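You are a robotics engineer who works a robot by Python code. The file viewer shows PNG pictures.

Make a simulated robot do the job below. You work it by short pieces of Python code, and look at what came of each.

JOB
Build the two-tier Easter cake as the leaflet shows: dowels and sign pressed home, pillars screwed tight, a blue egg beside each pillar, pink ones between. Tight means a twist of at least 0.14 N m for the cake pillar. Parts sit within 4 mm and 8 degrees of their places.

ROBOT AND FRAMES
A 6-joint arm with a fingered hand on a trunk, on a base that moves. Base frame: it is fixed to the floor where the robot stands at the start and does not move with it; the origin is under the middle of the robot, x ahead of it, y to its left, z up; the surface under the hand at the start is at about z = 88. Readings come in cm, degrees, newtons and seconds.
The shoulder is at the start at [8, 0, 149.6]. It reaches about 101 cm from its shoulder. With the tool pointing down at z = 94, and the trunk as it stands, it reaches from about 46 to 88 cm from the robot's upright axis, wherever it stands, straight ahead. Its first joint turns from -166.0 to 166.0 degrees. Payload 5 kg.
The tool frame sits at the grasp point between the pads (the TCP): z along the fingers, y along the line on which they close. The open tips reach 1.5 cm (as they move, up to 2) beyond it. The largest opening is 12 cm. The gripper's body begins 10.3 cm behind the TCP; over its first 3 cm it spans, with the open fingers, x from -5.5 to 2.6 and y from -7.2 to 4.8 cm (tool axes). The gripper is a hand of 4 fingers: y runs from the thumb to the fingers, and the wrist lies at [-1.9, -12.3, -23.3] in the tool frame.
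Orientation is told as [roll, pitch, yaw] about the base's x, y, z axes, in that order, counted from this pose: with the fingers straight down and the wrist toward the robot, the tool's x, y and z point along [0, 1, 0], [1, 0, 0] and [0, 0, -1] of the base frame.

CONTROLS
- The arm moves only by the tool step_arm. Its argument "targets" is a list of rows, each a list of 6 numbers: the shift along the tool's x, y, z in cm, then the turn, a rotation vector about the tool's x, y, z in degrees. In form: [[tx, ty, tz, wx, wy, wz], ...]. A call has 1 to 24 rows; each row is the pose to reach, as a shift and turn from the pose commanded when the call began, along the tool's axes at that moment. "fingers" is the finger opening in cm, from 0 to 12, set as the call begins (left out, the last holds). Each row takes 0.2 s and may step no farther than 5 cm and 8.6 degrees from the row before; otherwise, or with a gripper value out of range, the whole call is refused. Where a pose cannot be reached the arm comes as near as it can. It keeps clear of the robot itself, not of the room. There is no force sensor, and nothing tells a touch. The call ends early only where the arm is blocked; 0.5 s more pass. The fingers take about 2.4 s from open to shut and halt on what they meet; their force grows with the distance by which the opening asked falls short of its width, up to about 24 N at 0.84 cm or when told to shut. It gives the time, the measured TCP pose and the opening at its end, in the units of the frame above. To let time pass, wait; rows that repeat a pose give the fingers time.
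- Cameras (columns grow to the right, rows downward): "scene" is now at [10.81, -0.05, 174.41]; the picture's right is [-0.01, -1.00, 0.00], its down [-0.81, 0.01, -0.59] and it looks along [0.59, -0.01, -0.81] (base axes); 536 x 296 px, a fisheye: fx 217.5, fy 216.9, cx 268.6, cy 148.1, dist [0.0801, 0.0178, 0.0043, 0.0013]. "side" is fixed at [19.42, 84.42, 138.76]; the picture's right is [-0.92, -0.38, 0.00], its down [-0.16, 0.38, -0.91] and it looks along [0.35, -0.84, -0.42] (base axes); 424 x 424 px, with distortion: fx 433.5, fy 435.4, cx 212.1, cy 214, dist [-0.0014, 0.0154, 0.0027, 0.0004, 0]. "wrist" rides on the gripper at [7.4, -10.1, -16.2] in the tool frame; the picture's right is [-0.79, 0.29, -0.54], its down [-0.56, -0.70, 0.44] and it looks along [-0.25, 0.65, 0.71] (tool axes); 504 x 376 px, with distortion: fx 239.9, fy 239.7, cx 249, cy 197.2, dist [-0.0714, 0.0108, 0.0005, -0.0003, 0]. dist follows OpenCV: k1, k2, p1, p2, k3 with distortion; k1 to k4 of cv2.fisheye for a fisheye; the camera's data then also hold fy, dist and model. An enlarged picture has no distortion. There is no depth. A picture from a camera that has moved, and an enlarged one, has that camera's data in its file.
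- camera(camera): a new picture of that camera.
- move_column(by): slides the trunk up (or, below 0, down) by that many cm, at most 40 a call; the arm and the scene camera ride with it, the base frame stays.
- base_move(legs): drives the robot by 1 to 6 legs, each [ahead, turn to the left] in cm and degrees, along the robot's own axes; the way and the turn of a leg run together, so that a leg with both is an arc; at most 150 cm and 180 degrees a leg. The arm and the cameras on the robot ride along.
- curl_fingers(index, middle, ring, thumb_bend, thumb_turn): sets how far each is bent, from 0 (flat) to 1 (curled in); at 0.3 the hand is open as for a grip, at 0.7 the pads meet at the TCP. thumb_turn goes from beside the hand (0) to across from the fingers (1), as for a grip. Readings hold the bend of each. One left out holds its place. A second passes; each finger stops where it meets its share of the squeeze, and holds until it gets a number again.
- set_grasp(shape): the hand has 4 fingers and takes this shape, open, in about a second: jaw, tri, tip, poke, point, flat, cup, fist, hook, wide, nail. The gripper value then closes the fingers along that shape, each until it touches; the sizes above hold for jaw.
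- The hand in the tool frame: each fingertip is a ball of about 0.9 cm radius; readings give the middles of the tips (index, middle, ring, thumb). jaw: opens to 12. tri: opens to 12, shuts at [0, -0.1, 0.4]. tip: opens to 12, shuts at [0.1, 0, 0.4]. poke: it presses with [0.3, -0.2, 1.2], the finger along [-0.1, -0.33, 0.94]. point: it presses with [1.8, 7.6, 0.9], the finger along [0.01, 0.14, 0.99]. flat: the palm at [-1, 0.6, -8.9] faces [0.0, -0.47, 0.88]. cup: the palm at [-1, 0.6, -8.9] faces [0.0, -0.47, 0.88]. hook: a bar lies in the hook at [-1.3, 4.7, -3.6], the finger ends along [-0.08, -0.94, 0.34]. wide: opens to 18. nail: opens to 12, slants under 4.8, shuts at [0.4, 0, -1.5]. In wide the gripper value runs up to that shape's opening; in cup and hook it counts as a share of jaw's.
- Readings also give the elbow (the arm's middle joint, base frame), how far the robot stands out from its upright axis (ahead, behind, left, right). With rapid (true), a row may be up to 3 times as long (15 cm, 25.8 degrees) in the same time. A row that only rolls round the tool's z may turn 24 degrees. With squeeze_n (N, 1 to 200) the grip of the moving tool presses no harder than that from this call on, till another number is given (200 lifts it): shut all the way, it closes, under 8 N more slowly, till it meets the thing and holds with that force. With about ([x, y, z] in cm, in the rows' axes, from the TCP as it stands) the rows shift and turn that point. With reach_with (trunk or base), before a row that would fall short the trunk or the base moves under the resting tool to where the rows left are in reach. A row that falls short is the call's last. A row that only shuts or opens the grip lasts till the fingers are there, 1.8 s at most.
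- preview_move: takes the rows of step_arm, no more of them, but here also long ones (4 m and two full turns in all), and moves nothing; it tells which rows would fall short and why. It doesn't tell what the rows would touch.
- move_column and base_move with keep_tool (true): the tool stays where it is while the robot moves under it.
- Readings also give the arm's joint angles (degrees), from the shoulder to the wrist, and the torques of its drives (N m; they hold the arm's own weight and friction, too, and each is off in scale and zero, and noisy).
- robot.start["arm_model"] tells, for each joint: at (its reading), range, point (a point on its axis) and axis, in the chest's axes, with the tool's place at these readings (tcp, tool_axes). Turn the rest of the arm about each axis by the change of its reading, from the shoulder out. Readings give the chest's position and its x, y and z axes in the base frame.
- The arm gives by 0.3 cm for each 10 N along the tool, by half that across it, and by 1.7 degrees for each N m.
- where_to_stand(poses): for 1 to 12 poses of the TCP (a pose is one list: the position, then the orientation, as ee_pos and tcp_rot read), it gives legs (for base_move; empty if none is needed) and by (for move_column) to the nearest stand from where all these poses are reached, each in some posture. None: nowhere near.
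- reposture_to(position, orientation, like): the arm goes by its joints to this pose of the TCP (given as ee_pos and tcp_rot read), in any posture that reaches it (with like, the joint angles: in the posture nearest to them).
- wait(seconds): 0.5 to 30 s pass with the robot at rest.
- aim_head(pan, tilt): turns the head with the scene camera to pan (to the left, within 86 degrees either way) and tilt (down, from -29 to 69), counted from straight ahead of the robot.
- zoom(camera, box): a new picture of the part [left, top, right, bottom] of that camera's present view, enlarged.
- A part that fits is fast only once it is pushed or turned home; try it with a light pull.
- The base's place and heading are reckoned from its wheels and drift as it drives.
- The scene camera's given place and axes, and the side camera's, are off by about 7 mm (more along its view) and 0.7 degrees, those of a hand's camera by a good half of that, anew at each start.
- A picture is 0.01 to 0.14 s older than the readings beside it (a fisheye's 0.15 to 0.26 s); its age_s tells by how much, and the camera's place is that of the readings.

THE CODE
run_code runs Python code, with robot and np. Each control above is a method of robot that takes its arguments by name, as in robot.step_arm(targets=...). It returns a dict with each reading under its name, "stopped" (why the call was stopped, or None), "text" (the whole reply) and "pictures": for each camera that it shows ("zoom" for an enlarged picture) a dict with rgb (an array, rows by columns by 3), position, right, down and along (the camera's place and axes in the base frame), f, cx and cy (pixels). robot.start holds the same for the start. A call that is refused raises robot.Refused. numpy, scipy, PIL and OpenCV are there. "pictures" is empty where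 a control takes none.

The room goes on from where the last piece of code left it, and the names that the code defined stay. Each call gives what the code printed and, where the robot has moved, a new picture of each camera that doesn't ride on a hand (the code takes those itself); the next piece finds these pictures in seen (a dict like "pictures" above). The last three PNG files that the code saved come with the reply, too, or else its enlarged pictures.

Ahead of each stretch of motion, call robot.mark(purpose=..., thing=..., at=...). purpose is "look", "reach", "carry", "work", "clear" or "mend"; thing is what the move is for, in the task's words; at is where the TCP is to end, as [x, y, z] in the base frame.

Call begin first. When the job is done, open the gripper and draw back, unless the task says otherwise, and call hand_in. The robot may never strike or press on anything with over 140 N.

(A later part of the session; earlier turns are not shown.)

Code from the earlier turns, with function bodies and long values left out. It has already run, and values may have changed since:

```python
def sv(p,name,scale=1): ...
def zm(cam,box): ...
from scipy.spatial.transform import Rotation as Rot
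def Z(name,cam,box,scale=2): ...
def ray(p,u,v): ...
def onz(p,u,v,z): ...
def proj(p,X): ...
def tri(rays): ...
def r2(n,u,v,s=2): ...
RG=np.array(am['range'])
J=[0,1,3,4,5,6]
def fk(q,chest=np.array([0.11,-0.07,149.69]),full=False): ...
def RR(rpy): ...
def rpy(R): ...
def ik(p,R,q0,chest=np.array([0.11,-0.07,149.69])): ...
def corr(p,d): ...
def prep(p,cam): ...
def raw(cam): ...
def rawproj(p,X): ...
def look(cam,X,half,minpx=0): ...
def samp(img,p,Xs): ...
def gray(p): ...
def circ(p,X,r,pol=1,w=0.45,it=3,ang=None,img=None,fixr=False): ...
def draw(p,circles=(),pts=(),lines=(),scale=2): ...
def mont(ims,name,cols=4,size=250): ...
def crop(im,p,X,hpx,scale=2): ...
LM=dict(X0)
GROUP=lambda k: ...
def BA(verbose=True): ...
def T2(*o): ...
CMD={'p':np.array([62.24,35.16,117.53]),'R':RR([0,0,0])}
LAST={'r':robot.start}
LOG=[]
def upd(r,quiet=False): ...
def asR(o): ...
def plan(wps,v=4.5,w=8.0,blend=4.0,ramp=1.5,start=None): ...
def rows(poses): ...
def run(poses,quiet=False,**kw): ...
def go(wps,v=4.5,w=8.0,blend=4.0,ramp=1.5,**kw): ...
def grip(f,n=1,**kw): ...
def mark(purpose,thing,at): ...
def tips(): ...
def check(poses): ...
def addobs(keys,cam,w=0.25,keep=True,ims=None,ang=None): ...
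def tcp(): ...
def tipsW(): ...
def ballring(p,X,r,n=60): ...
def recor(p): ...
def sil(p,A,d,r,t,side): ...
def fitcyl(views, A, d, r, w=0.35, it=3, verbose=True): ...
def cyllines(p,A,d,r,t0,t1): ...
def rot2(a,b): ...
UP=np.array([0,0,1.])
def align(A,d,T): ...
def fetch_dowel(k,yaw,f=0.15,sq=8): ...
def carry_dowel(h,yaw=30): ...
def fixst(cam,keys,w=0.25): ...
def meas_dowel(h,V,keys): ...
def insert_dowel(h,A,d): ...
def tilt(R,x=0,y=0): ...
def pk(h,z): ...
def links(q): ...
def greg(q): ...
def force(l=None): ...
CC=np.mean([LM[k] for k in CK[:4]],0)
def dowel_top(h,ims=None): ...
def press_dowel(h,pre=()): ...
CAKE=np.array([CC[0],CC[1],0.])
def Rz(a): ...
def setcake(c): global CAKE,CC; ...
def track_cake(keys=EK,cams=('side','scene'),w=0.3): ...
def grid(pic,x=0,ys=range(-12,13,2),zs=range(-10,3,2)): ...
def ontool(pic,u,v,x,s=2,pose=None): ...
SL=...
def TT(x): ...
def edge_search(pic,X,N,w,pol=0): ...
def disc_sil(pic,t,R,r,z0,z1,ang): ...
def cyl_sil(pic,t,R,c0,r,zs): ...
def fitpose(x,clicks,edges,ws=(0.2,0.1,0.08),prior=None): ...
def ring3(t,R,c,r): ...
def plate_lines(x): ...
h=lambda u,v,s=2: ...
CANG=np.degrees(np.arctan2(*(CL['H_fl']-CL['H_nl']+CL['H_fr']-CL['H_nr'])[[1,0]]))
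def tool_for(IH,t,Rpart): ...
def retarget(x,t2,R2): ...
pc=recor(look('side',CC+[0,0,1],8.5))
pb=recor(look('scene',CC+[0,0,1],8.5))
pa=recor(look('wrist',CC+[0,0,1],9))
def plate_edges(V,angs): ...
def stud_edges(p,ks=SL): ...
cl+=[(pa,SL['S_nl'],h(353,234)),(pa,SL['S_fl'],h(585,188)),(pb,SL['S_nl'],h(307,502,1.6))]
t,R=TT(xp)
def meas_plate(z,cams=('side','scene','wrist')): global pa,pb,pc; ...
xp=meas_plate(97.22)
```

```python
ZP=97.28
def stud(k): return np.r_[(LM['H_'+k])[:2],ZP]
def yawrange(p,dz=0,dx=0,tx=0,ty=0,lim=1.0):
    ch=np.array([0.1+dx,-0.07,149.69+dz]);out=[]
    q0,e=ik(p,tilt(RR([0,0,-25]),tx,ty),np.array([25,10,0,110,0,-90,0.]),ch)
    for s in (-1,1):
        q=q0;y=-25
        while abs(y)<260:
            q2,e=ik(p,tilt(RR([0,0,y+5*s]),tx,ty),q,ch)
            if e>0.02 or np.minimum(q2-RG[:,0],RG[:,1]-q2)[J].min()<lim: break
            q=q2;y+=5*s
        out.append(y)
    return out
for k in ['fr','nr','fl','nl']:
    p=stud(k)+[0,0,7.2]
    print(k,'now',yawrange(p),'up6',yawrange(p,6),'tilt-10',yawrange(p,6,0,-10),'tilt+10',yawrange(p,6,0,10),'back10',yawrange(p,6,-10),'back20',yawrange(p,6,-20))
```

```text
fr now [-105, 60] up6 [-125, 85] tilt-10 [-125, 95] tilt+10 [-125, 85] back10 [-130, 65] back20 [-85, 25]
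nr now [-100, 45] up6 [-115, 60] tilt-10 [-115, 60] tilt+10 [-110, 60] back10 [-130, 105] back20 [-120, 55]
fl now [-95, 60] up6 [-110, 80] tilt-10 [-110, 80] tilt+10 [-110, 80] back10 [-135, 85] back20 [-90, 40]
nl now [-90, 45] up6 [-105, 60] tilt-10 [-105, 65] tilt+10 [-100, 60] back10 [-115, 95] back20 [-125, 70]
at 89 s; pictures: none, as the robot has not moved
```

```python
ee0=np.array(LAST['r']['ee_pos'])
r=robot.move_column(by=6);CMD['p']=CMD['p']+[0,0,6];upd(r);print(r['chest position'],r['trunk travel left (down, up)'])
R=RR([0,0,55]);g=LM['P4']+[0,0,-1.0]-R@np.array([-0.02,0.1,0.4]);mark('reach','pillar',g)
upd(robot.set_grasp(shape='tri'))
ps=plan([(np.r_[g[:2],104.5],R,4),(g+[0,0,4],R,1.5)],blend=2);check(ps)
run(ps,fingers=4.2);print(tips())
ims=[];addobs(['P4'],'wrist',keep=False,ims=ims);addobs(['P4'],'side',keep=False,ims=ims)
sv(look('side',CMD['p']+[0,0,-1],8),'a.png',1.5)
```

```text
t 90.7 ee [55.42, -22.27, 103.57] [0.9, 0.9, 42.4] d [-0.04 -0.11  0.04] [-0.07  0.2   0.12] w 16.38 
[-0.07, 0.1, 155.56] [-83.5, 0.5]
t 91.6 ee [55.43, -22.28, 103.62] [0.9, 0.8, 42.4] d [-0.03 -0.12  0.09] [-0.01  0.13  0.12] w 11.77 
rows 13 ikerr 0.0 margin [126.  64.  29. 127.  13. 103.] end [ -3.  -2. 114.  29. -88. -47.]
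t 94.6 ee [48.89, 12.86, 100.47] [0.3, 0.0, 55.1] d [ 0.1   0.04 -0.03] [0.17 0.25 0.1 ] w 4.27 
[[ 1.02  2.88  0.35]
 [-1.16  2.92  0.52]
 [-3.3  -0.9  -6.45]
 [ 0.   -3.22  0.29]]
P4 wrist d [ 0.08 -0.07] 0.363 0.005 
P4 side d [ 0.01 -0.  ] 0.377 0.004
at 95 s; pictures: scene, side, a.png
```

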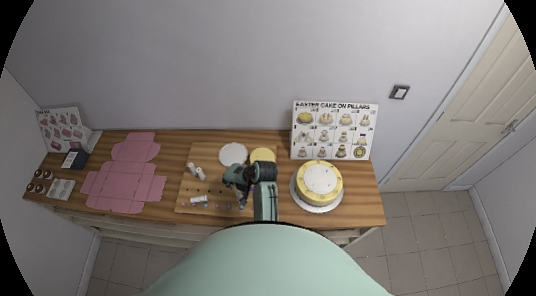

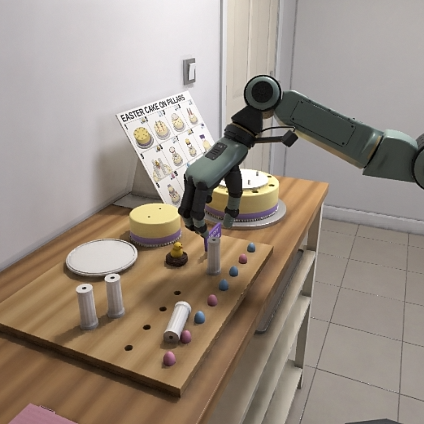

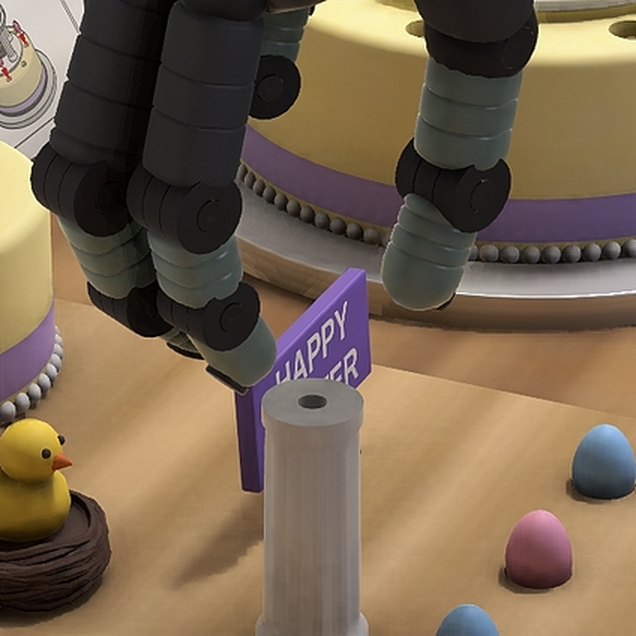

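```python
go([(g+[0,0.05,0],None,1.5)],ramp=1)
grip(1.2,squeeze_n=10);t=tips();print(t)
def circum(t):
    a=t[[0,1,3],:2];c=np.linalg.solve(2*(a[1:]-a[0]),(a[1:]**2).sum(1)-(a[0]**2).sum());return c,np.linalg.norm(a[0]-c)
print(circum(t))
sv(look('side',CMD['p']+[0,0,-2.5],6),'a.png',1.5)
```

```text
t 95.8 ee [48.76, 12.92, 96.64] [0.3, 0.0, 55.1] d [-0.03  0.05  0.14] [0.17 0.25 0.1 ] w 4.27 
t 97.3 ee [48.77, 12.91, 96.67] [0.2, 0.0, 55.1] d [-0.02  0.04  0.17] [0.11 0.16 0.1 ] w 2.12 
[[ 1.07  1.71  0.44]
 [-1.04  1.68  0.47]
 [-3.36 -0.88 -7.21]
 [-0.04 -2.    0.33]]
(array([ 0.04, -0.  ]), np.float64(1.9989412510772957))
at 97 s; pictures: scene, side, a.png
```

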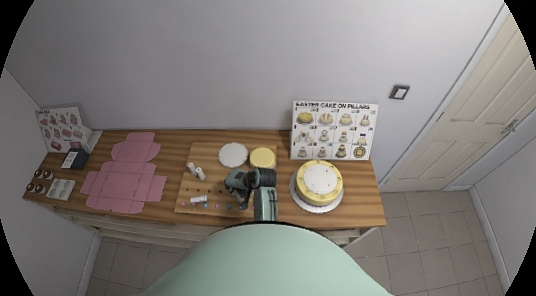

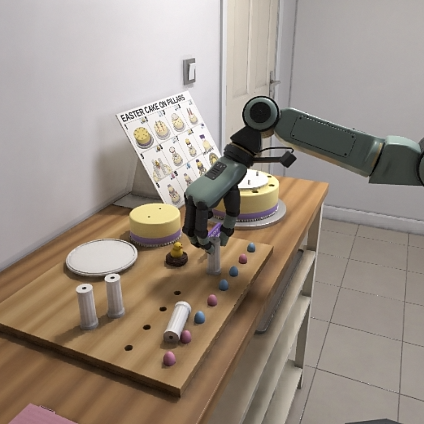

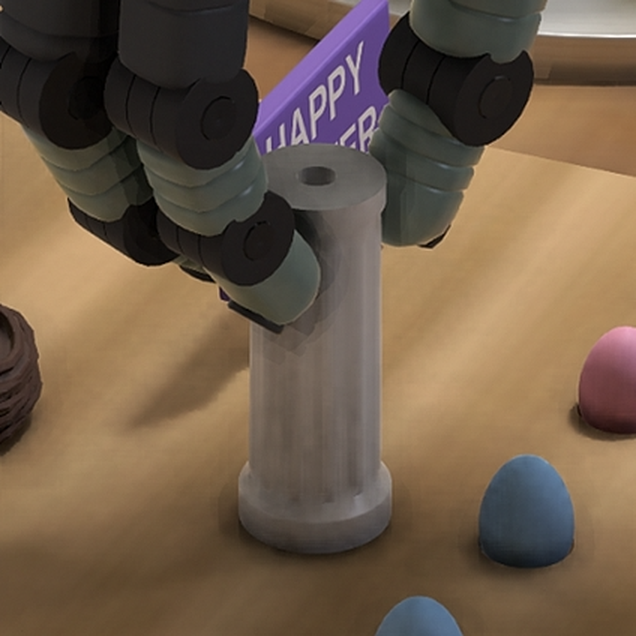

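```python
def carry_pillar(k,yaw,zb=7.05,c0=(0.04,0.0),up=12.5):
    R=RR([0,0,yaw]);tgt=stud(k)+[0,0,1.3+0.6]-R@np.array([c0[0],c0[1],zb])
    mark('carry','pillar',tgt-[0,0,1]);c=CMD['p'].copy();zt=max(c[2]+up,109)
    ps=plan([(c+[0,0,1.5],None,1.5),(np.r_[c[:2],zt],None,3.5),(np.r_[tgt[:2],zt],R,4.2),(tgt,R,1.5)],blend=3);check(ps)
    run(ps);print(tips(),force()[0])
    track_cake(cams=('side','scene','wrist'))
    M=stud(k)+[0,0,5]
    return [recor(look(c,M,hh)) for c,hh in (('wrist',5),('side',6),('scene',6))]
V=carry_pillar('fr',70)
def pil_lines(p,x):
    t,R=TT(x);o=[ring3(t,R,[0,0,0],1.5),ring3(t,R,[0,0,7.5],1.32),ring3(t,R,[0,0,7.5],0.38)]
    L,_=cyl_sil(p,t,R,[0,0],1.25,[1,6.8]);return o+[t+L[:2]@R.T,t+L[2:]@R.T]
def stud_lines(k): return [ring3(stud(k),np.eye(3),[0,0,1.3],0.27),ring3(stud(k),np.eye(3),[0,0,0],0.37)]
p,R=tcp();xq=np.r_[p+R@[0.04,0,7.05],0,0,0]
sv(draw(V[0],lines=pil_lines(V[0],xq)+stud_lines('fr')),'a.png');sv(draw(V[1],lines=pil_lines(V[1],xq)+stud_lines('fr')),'b.png');sv(draw(V[2],lines=pil_lines(V[2],xq)+stud_lines('fr'),scale=1.5),'c.png')
```

```text
rows 17 ikerr 0.36 margin [126.  63.  24. 123.   0.  75.] end [  38.   38.   64.   38. -111.  -97.]
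t 100.4 ee [56.31, -15.57, 109.1] [-0.1, 0.0, 65.7] d [-2.78 10.65  2.87] [-0.04 -0.09 -4.3 ] w 1.59 
[[ 1.22  1.61  0.52]
 [-1.27  1.64  0.53]
 [-3.25 -0.51 -7.8 ]
 [ 0.   -1.87  0.27]] [-0.13  0.81 -0.14]
cake [ 55.49 -22.57   0.72] change [-0.   -0.01 -0.06] n {'side': 5, 'scene': 2, 'wrist': 5} maxres 0.02
at 100 s; pictures: scene, side, a.png, b.png, c.png
```

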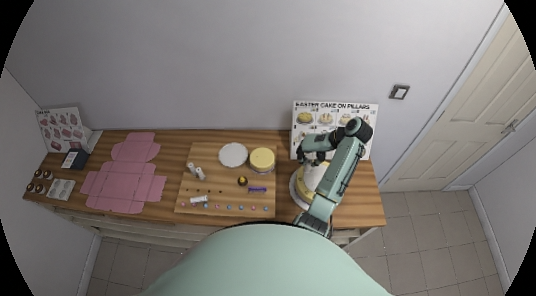

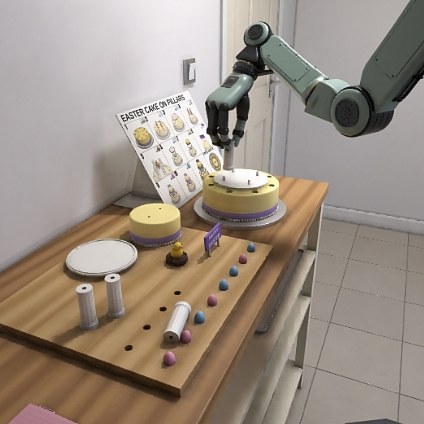

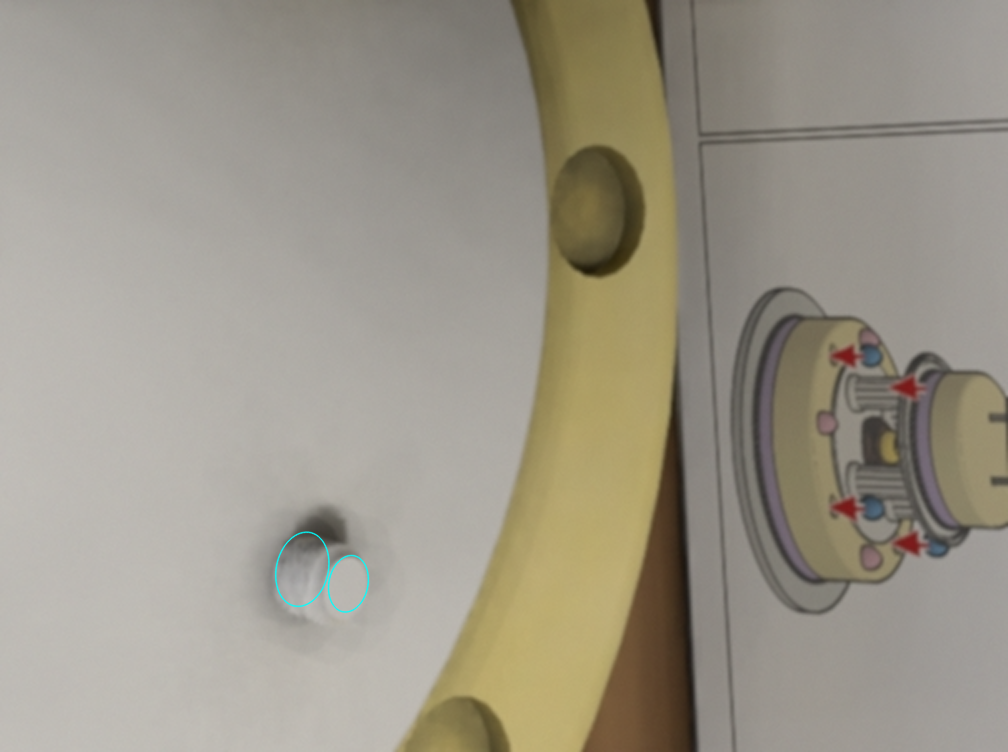

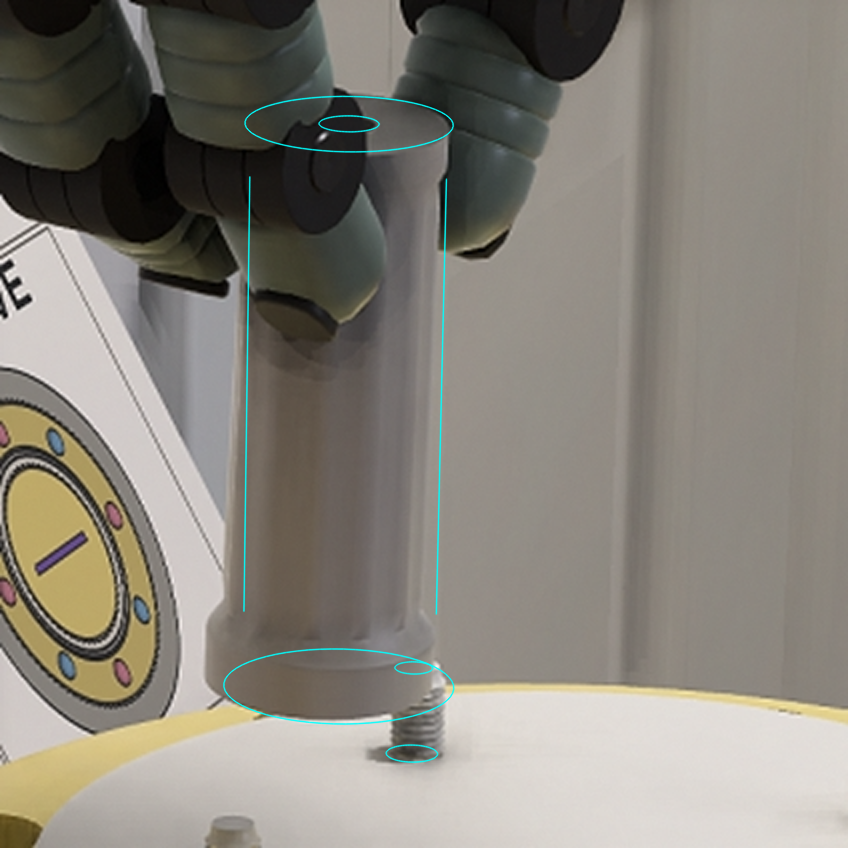

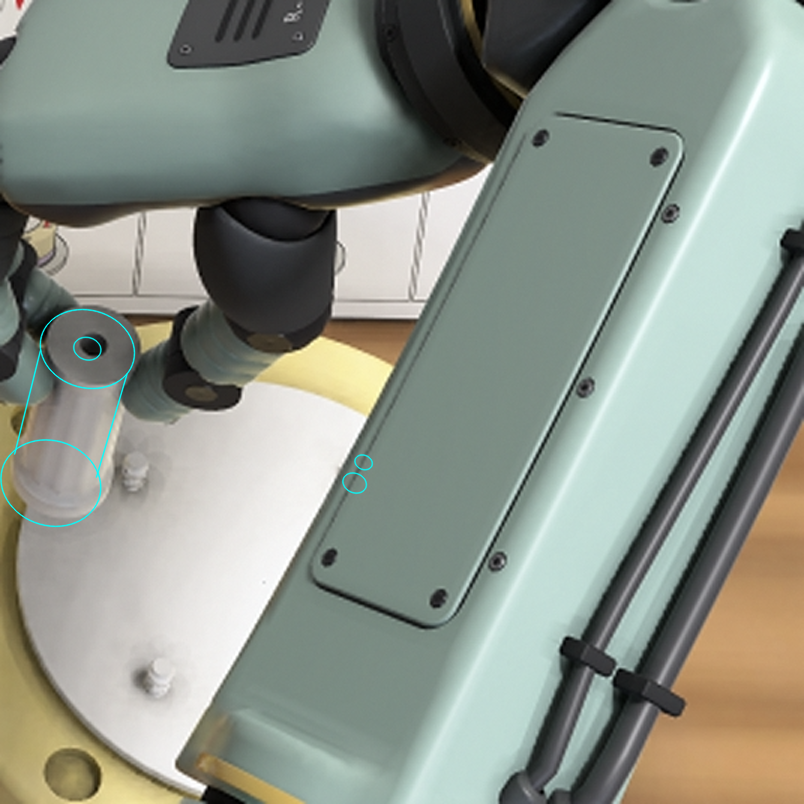

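```python
print(LAST['r']['text'])
pv=robot.preview_move(targets=[[0,0,0,0,0,0]]);print(pv['text'],[k for k in pv])
c=LOG[-2][5];R70=RR([0,0,70]);tgt=CMD['p'].copy();zt=max(c[2]+12.5,109)
ps=plan([(c+[0,0,1.5],None,1.5),(np.r_[c[:2],zt],None,3.5),(np.r_[tgt[:2],zt],R70,4.2),(tgt,R70,1.5)],blend=3,start=(c,LOG[-2][6]))
q=np.array(LOG[-2][3])
for p_,R_ in ps:
    q,e=ik(p_,R_,q,np.array(LAST['r']['chest position']));print(p_,rpy(R_),q[5].round(1),round(e,2))
```

```text
clock: 100.4
ee_pos: [56.31, -15.57, 109.1]
tcp_rot: [-0.1, 0.0, 65.7]
gripper_width: 1.59
shape: tri
bend: [0.65, 0.65, 1.0, 0.64, 1.0]
fingertips: [[1.22, 1.61, 0.52], [-1.27, 1.64, 0.53], [-3.25, -0.51, -7.8], [0.0, -1.87, 0.27]]
joint angles: [31.6, 25.1, 0.0, 91.6, 41.5, -115.2, -78.5]
joint torques: [0.11, 22.52, 0.79, 9.09, 1.08, 0.2, -0.02]
elbow: [25.91, -10.68, 120.3]
out of reach, approached as far as the arm can: row 13 (row 13: joint 5 at its end (1 is at the shoulder); short by 4.0 cm and 2.0 degrees)
joints allow a turn about the tool's z of: [160.0, 0.0]
trunk travel left (down, up): [-83.5, 0.5]
robot x, y, heading: [0.2, 0.44, 0.1]
stands out: [63.1, 29.6, 33.8, 33.9]
chest position: [-0.08, 0.12, 155.66]
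chest axes: [[1.0, 0.0, 0.0004], [0.0, 1.0, -0.0008], [-0.0004, 0.0008, 1.0]]
head pan, tilt: [-0.6, 53.9]
every row is in reach
fingertips at the last pose, as now bent (base frame): [[56.1, -13.8, 108.4], [58.3, -14.8, 108.4], [59.3, -17.6, 116.7], [55.8, -17.5, 108.6]] ['stopped', 'text', 'every row is in reach', 'fingertips at the last pose, as now bent (base frame)', 'pictures']
[48.79 12.87 96.98] [ 0.  0. 55.] -82.1 0.0
[48.79 12.87 99.02] [ 0.  0. 55.] -85.1 0.0
[ 48.79  12.87 102.38] [ 0.  0. 55.] -90.2 0.0
[ 48.79  12.87 105.73] [ 0.  0. 55.] -95.3 0.0
[ 49.17  11.46 108.73] [ 0.    0.   55.54] -101.0 0.0
[ 50.18   7.63 109.  ] [ 0.    0.   57.01] -104.3 0.0
[ 51.2    3.74 109.  ] [ 0.   0.  58.5] -107.0 0.0
[ 52.23  -0.15 109.  ] [ 0.  0. 60.] -109.5 0.0
[ 53.25  -4.05 109.  ] [ 0.    0.   61.49] -111.6 0.0
[ 54.28  -7.94 109.  ] [ 0.    0.   62.98] -113.4 0.0
[ 55.3  -11.83 109.  ] [ 0.    0.   64.48] -114.6 0.0
[ 56.33 -15.72 109.  ] [ 0.    0.   65.97] -115.0 0.2
[ 57.35 -19.61 109.  ] [ 0.    0.   67.46] -115.0 0.3
[ 58.38 -23.5  109.  ] [ 0.    0.   68.96] -115.0 0.01
[ 59.08 -26.18 108.07] [ 0.    0.   69.98] -113.0 0.0
[ 59.09 -26.22 106.71] [ 0.  0. 70.] -111.4 0.0
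[ 59.09 -26.22 106.23] [ 0.  0. 70.] -110.8 0.0
at 100 s; pictures: scene, side
```

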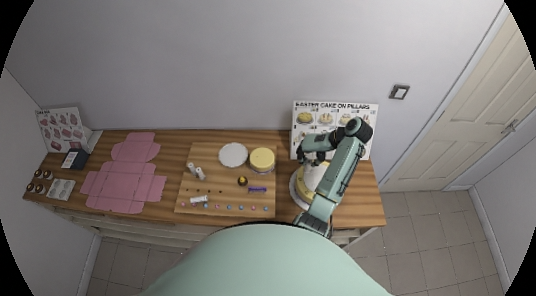

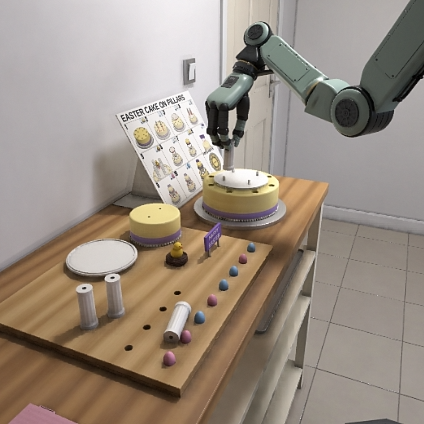

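```python
def check(poses,lim=1.0):
    q=np.array(LAST['r']['joint angles']);ch=np.array(LAST['r']['chest position']);worst=0;qs=[]
    for p,R in poses:
        q,e=ik(p,R,q,ch);worst=max(worst,e);qs.append(q)
    qs=np.array(qs);m=np.minimum(qs-RG[:,0],RG[:,1]-qs)[:,J].min(0)
    if worst>0.02 or m.min()<lim: raise RuntimeError(f'not reachable {worst:.2f} {m.round(0)}')
    return poses
def run(poses,quiet=False,**kw):
    while poses:
        ch,poses=poses[:24],poses[24:]
        r=robot.step_arm(targets=rows(ch),**kw);kw.pop('fingers',None)
        CMD['p'],CMD['R']=ch[-1][0].copy(),ch[-1][1].copy()
        upd(r,quiet)
        if r['stopped'] or 'out of reach' in r['text']:
            print(r['text']);CMD['p'],CMD['R']=tcp();raise RuntimeError('stopped')
    return r
def go(wps,v=4.5,w=8.0,blend=4.0,ramp=1.5,**kw): return run(check(plan(wps,v,w,blend,ramp),0 if kw.pop('edge',0) else 1),**kw)
CMD['p'],CMD['R']=np.array([56.33,-15.6,109.05]),RR([0,0,65.8])
R=RR([0,0,66]);tgt=stud('fr')+[0,0,1.9]-R@np.array([0.0,0,7.05])
go([(np.r_[(CMD['p'][:2]*0.7+tgt[:2]*0.3),107.6],RR([0,0,64]),3),(tgt+[0,0,1.2],R,3),(tgt,R,1.2)],blend=1.2,edge=1)
track_cake(cams=('side','scene','wrist'));M=stud('fr')+[0,0,5]
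V=[recor(look(c,M,hh)) for c,hh in (('wrist',5),('side',6),('scene',6))]
p,R=tcp();xq=np.r_[p+R@[0.0,0,7.05],0,0,0]
sv(draw(V[0],lines=pil_lines(V[0],xq)+stud_lines('fr')),'a.png');sv(draw(V[1],lines=pil_lines(V[1],xq)+stud_lines('fr')),'b.png');sv(draw(V[2],lines=pil_lines(V[2],xq)+stud_lines('fr'),scale=1.5),'c.png')
```

```text
t 102.3 ee [59.22, -26.44, 106.01] [-0.3, -0.3, 65.9] d [ 0.17 -0.22 -0.22] [ 0.15 -0.4  -0.1 ] w 1.63 
cake [ 55.48 -22.57   0.71] change [-0.01  0.01 -0.  ] n {'side': 5, 'scene': 4, 'wrist': 7} maxres 0.019
at 102 s; pictures: scene, side, a.png, b.png, c.png
```

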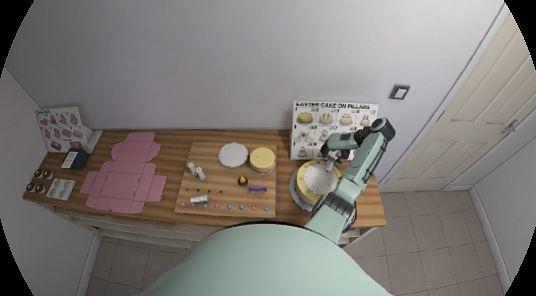

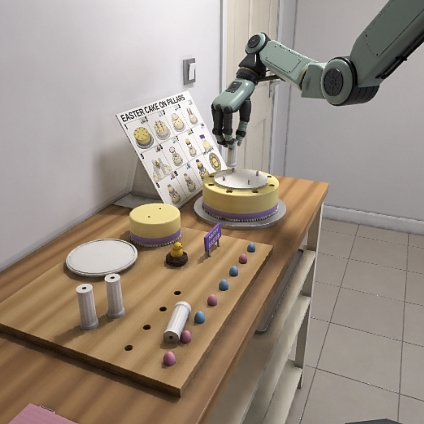

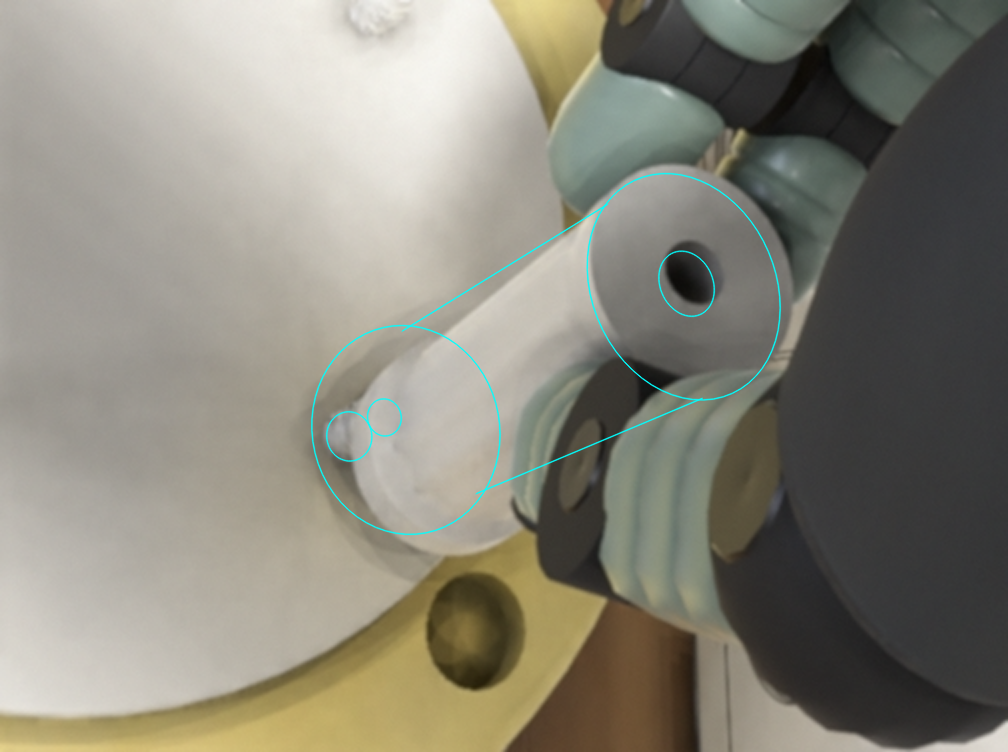

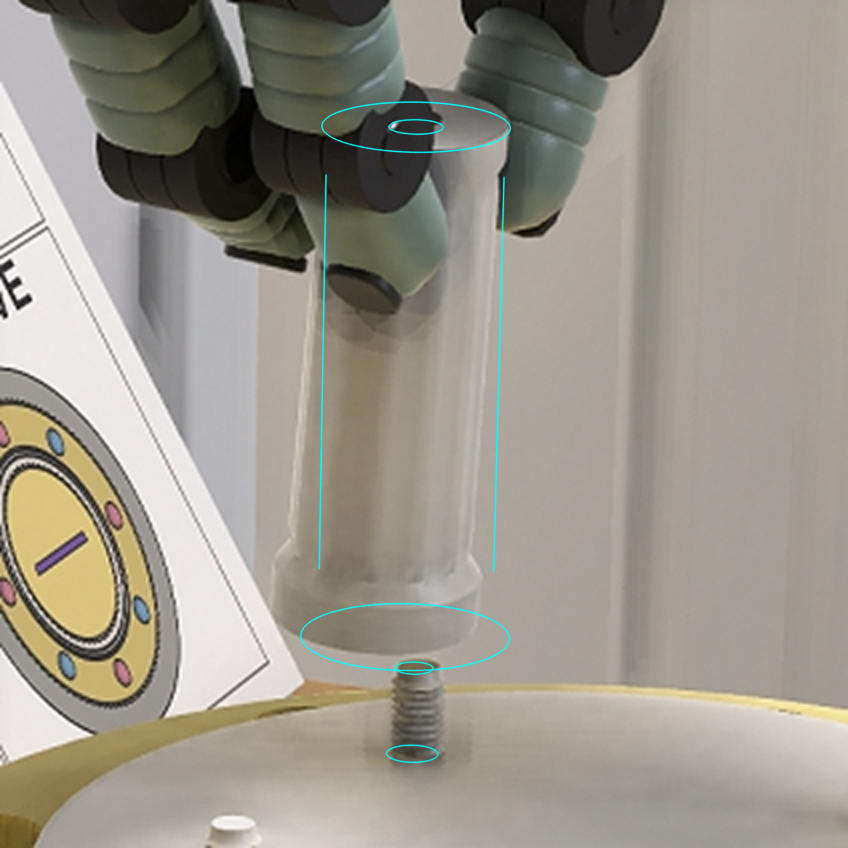

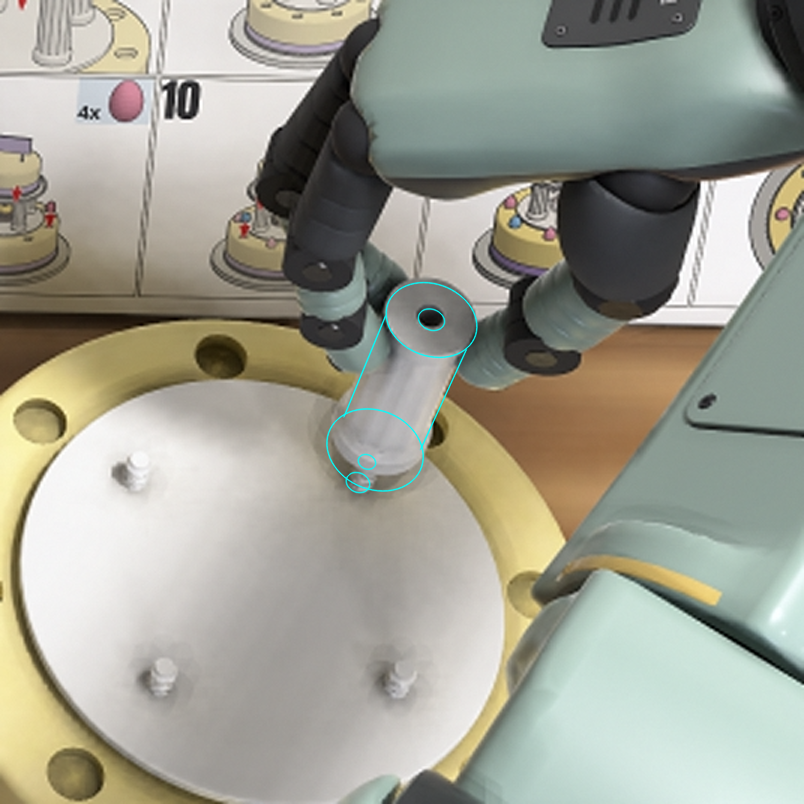

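```python
CMD['p']=CMD['p']+[0.2,-0.2,-0.2]
p=recor(look('side',LM['P2']-[0,0,3.7],4.5));t=LM['P2']-[0,0,7.5]
for z in (0.3,0.5,1.2,2,3,4,5,6,6.6,7.2):
    r0=1.5 if z<0.6 else 1.27
    L,N=cyl_sil(p,t,np.eye(3),[0,0],r0,[z]);U,n,sc,ok=edge_search(p,t+L,N,0.15)
    print(z,(r0+((U-proj(p,t+L))*n).sum(1)/sc).round(3),end='; ')
```

```text
0.3 [1.49 1.5 ]; 0.5 [1.51 1.5 ]; 1.2 [1.26 1.33]; 2 [1.26 1.3 ]; 3 [1.22 1.29]; 4 [1.21 1.28]; 5 [1.21 1.26]; 6 [1.18 1.26]; 6.6 [1.25 1.23]; 7.2 [1.33 1.33];
at 102 s; pictures: 575_zoom.png
```

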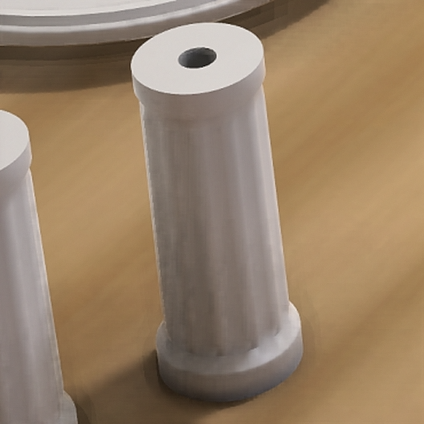

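```python
def facing(p,t,R):
    c=R.T@(p['position']-t);return np.degrees(np.arctan2(c[1],c[0]))
def shaft(zs,sides=(0,1)):
    def fn(p,t,R):
        Ls,Ns=[],[]
        for z in zs:
            L,N=cyl_sil(p,t,R,[0,0],1.32-0.0167*z,[z]);Ls.append(L[list(sides)]);Ns.append(N[list(sides)])
        return np.vstack(Ls),np.vstack(Ns)
    return fn
def basearc(a0,a1): return lambda p,t,R:disc_sil(p,t,R,1.5,0.02,0.6,facing(p,t,R)+np.arange(a0,a1+1,8.))
def holearc(p,t,R): return disc_sil(p,t,R,0.38,7.5,7.5,np.arange(0,360,15.))
def caparc(a0,a1): return lambda p,t,R:disc_sil(p,t,R,1.325,7.5,7.5,facing(p,t,R)+np.arange(a0,a1+1,10.))
def fit_pillar(V,x0,ws=(0.35,0.2,0.1,0.08),scene=True,base=True):
    ed=[(V[0],holearc),(V[0],shaft(np.linspace(1.5,4.5,10),(0,))),(V[1],shaft(np.linspace(1.3,4.2,10)))]
    if base: ed+=[(V[0],basearc(-70,70)),(V[1],basearc(-80,80))]
    if scene: ed+=[(V[2],holearc)]+([(V[2],basearc(-70,70))] if base else [])
    return fitpose(x0,[],ed,ws=ws,prior=(np.array(x0),np.array([1,1,1,10,10,0.01])))
top=tri([ray(V[0],*h(694,271)),ray(V[2],*h(432,318,1.5)),ray(V[1],*h(417,113))]);bot=tri([ray(V[0],*h(450,451)),ray(V[1],*h(374,623)),ray(V[2],*h(378,436,1.5))]);print(top,bot)
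dd=top[0]-bot[0];dd/=np.linalg.norm(dd)
xq=fit_pillar(V,np.r_[top[0]-7.5*dd,np.degrees(Rot.from_matrix(rot2(UP,dd)).as_rotvec())],ws=(0.2,0.1,0.08))
def fit_stud(k,zs=np.linspace(0.25,0.95,8)):
    p=recor(look('side',stud(k)+[0,0,.6],2,32));L,N=cyl_sil(p,stud(k),np.eye(3),[0,0],0.37,zs);U,n,sc,ok=edge_search(p,stud(k)+L,N,0.15)
    e=((U-proj(p,stud(k)+L))*n).sum(1)/sc;m=len(zs);off=(np.median(e[:m])-np.median(e[m:]))/2
    print(k,'stud offset',(off*N[0]).round(3),'radius',(0.37+(np.median(e[:m])+np.median(e[m:]))/2).round(3));return off*N[0]
for k in ['fr','nr','fl','nl']: fit_stud(k)
mont([draw(p,lines=pil_lines(p,xq)+stud_lines('fr')) for p in V],'a.png',2,520);print(stud('fr'))
```

```text
(array([ 59.21, -26.37, 106.67]), [np.float64(0.026588858638687537), np.float64(0.04169900819307616), np.float64(0.01882991118132852)]) (array([ 59.85, -26.69,  98.97]), [np.float64(0.0958182795663632), np.float64(0.037883306203835204), np.float64(0.11056902759495969)])
pose [ 59.78 -26.63  99.14  -2.19  -3.8   -0.  ] click [] edges [(24, np.float64(0.006), np.float64(0.007)), (10, np.float64(0.027), np.float64(0.027)), (15, np.float64(-0.01), np.float64(0.043)), (11, np.float64(-0.008), np.float64(0.042)), (18, np.float64(0.001), np.float64(0.01)), (24, np.float64(0.003), np.float64(0.007)), (17, np.float64(-0.017), np.float64(0.026))]
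fr stud offset [-0.02 -0.01  0.  ] radius 0.337
nr stud offset [-0.05 -0.01  0.  ] radius 0.365
fl stud offset [-0.04 -0.02  0.  ] radius 0.353
nl stud offset [ 0.02  0.01 -0.  ] radius 0.286
[ 59.04 -26.21  97.28]
at 102 s; pictures: a.png
```

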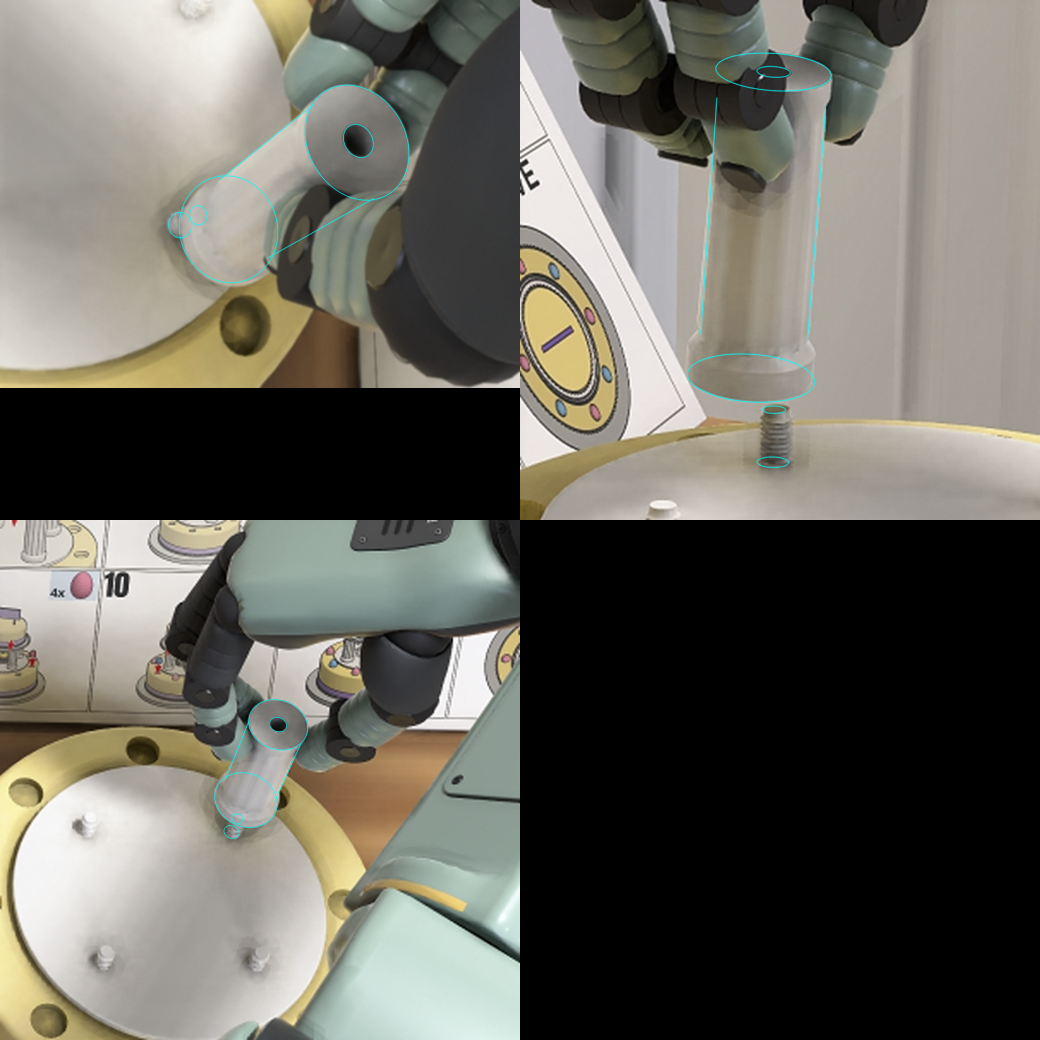

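```python
SO=np.array([-0.04,-0.03,0])
def align_pillar(x,T):
    t,R=TT(x);return align(t,R[:,2],T)
p,R=align_pillar(xq,stud('fr')+SO+[0,0,1.5]);go([(p,R,0.5)],w=2.5,ramp=1);print(tips(),force()[0])
def remeas(k,z,cams=('side','scene','wrist'),**kw):
    global V
    track_cake(cams=cams);M=stud(k)+[0,0,4.5]
    V=[recor(look(c,M,hh)) for c,hh in (('wrist',5),('side',5.5),('scene',6))]
    x=fit_pillar(V,np.r_[stud(k)+SO+[0,0,z],0,0,0],**kw);print('rel stud',x[:3]-stud(k)-SO);return x
xq=remeas('fr',1.5)
mont([draw(p,lines=pil_lines(p,xq)+stud_lines('fr')) for p in V[:2]],'a.png',2,520)
```

```text
t 103.3 ee [59.05, -26.33, 105.65] [4.3, -0.3, 65.8] d [ 0.11 -0.03 -0.04] [-0.16  0.   -0.18] w 1.69 
[[ 1.08  1.6   0.49]
 [-1.15  1.62  0.44]
 [-3.25 -0.51 -7.8 ]
 [ 0.   -1.87  0.27]] [0.61 0.04 0.72]
cake [ 55.48 -22.57   0.76] change [0.   0.   0.04] n {'side': 5, 'scene': 3, 'wrist': 7} maxres 0.013
pose [ 59.06 -26.55  98.78  -1.88  -0.45  -0.  ] click [] edges [(24, np.float64(0.005), np.float64(0.005)), (10, np.float64(-0.04), np.float64(0.04)), (19, np.float64(0.016), np.float64(0.038)), (18, np.float64(-0.001), np.float64(0.005)), (17, np.float64(-0.06), np.float64(0.06)), (24, np.float64(0.004), np.float64(0.01)), (18, np.float64(0.037), np.float64(0.037))]
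rel stud [ 0.05 -0.31  1.5 ]
at 103 s; pictures: scene, side, a.png
```

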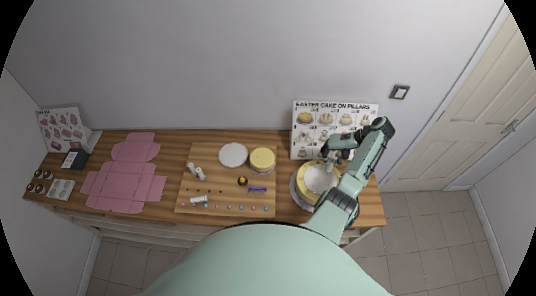

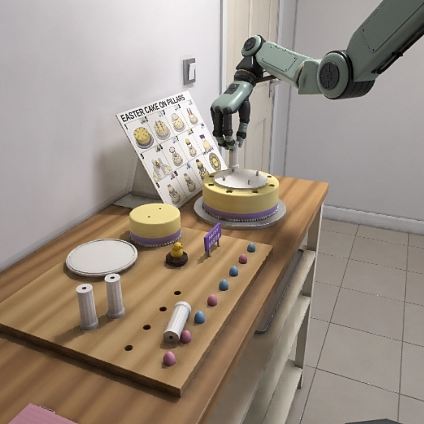

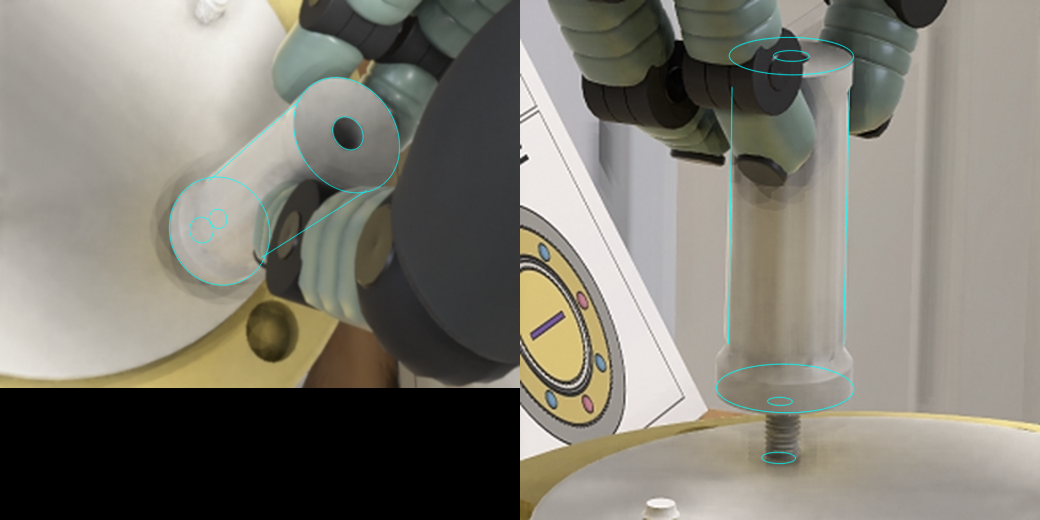

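```python
sv(draw(V[0],lines=pil_lines(V[0],xq)+stud_lines('fr')),'a.png')
pz=recor(look('scene',stud('fr')+[0,0,4],4));sv(draw(pz,lines=pil_lines(pz,xq)+stud_lines('fr'),scale=1.8),'b.png');print(V[0]['age_s'],V[1]['age_s'],V[2]['age_s'])
```

```text
0.044 0.081 0.164
at 103 s; pictures: a.png, b.png
```

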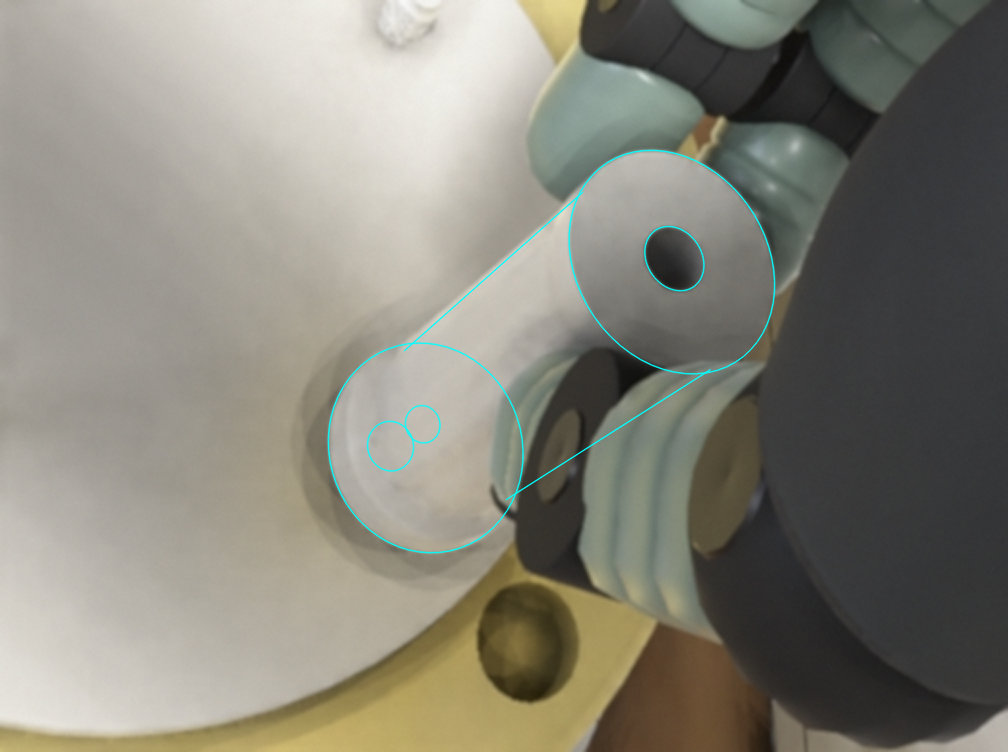

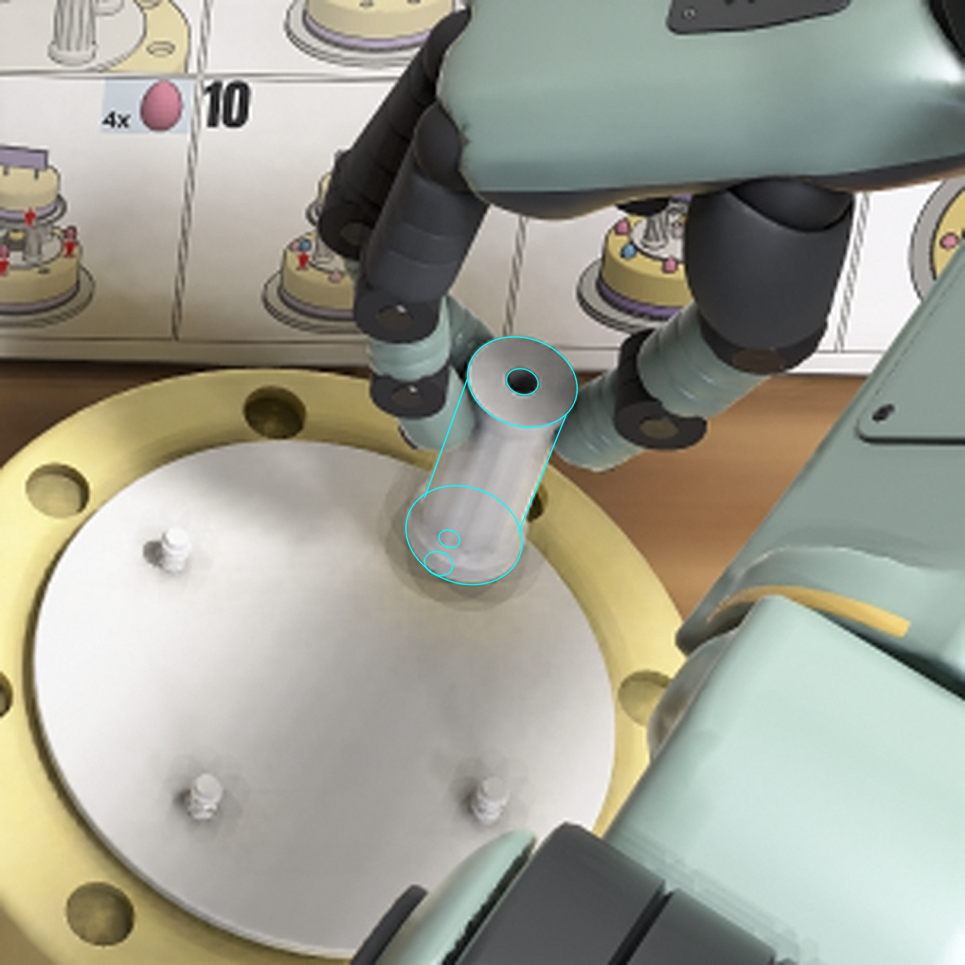

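```python
p,R=align_pillar(xq,stud('fr')+SO+[-0.03,0.1,1.42])
run(check([(p,R),(p-[0,0,0.3],R),(p-[0,0,0.65],R)]));print(tips(),force()[0])
xq=remeas('fr',0.9)
mont([draw(p,lines=pil_lines(p,xq)+stud_lines('fr')) for p in V[:2]],'a.png',2,520)
```

```text
t 104.3 ee [58.96, -25.99, 105.48] [4.8, -2.3, 65.8] d [0.05 0.13 0.51] [-0.01 -0.81 -0.19] w 1.95 
[[ 1.07  1.6   0.41]
 [-1.15  1.56  0.39]
 [-3.25 -0.51 -7.8 ]
 [ 0.   -1.87  0.27]] [ 0.43 -0.26  8.47]
cake [ 55.49 -22.57   0.72] change [ 0.   -0.01 -0.04] n {'side': 6, 'scene': 4, 'wrist': 7} maxres 0.021
pose [ 59.03 -26.07  98.58   0.13   0.63  -0.  ] click [] edges [(24, np.float64(0.003), np.float64(0.027)), (10, np.float64(-0.031), np.float64(0.031)), (15, np.float64(-0.045), np.float64(0.045)), (18, np.float64(-0.0), np.float64(0.002)), (19, np.float64(0.003), np.float64(0.013)), (24, np.float64(0.006), np.float64(0.016)), (17, np.float64(0.022), np.float64(0.022))]
rel stud [0.02 0.18 1.3 ]
at 104 s; pictures: scene, side, a.png
```

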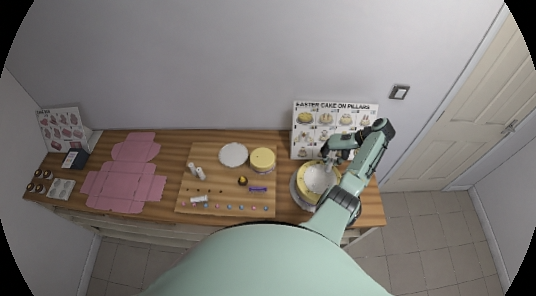

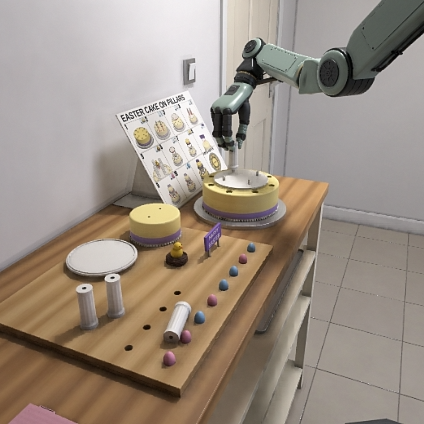

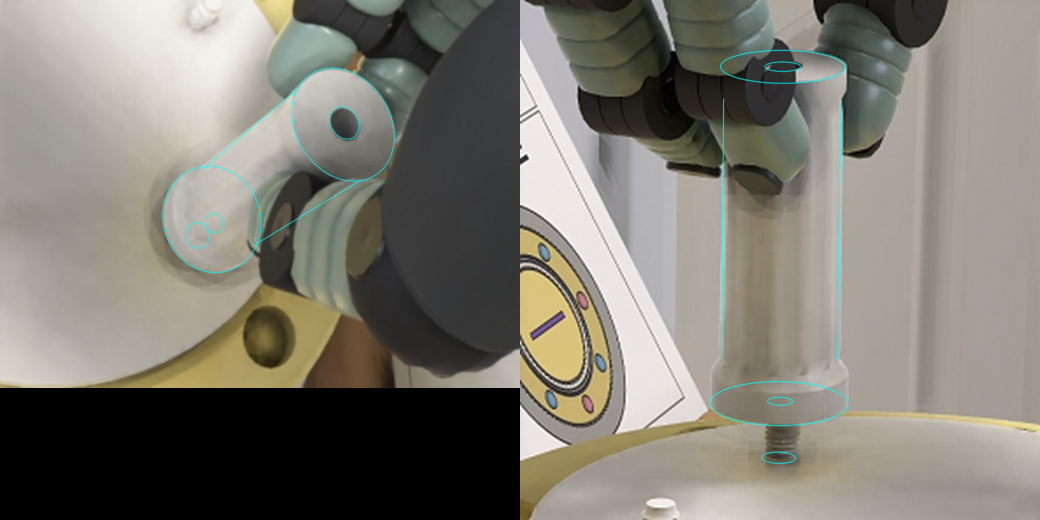

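```python
c=CMD['p']+[-0.0,-0.13,0];R=CMD['R']
run(check([(c+[0,0.1,0.58],R),(c+[0,0,0.58],R),(c+[0,0,0.3],R),(c+[0,0,0.1],R)]));print(tips(),force()[0])
xq=remeas('fr',1.0)
mont([draw(p,lines=pil_lines(p,xq)+stud_lines('fr')) for p in V[:2]],'a.png',2,520)
```

```text
t 105.7 ee [58.86, -26.06, 105.38] [5.3, -2.2, 65.9] d [-0.05  0.19  0.31] [ 0.1  -0.31 -0.07] w 1.79 
[[ 1.27  1.57  0.42]
 [-1.2   1.6   0.45]
 [-3.25 -0.51 -7.8 ]
 [-0.03 -1.76  0.34]] [0.48 0.18 7.61]
cake [ 55.48 -22.56   0.77] change [-0.    0.01  0.04] n {'side': 5, 'scene': 3, 'wrist': 7} maxres 0.019
pose [ 58.86 -25.93  98.72   2.27   0.65  -0.  ] click [] edges [(24, np.float64(0.005), np.float64(0.005)), (10, np.float64(-0.022), np.float64(0.022)), (20, np.float64(0.017), np.float64(0.022)), (18, np.float64(-0.0), np.float64(0.015)), (8, np.float64(-0.07), np.float64(0.07)), (24, np.float64(0.002), np.float64(0.005)), (18, np.float64(0.002), np.float64(0.008))]
rel stud [-0.15  0.31  1.44]
at 106 s; pictures: scene, side, a.png
```

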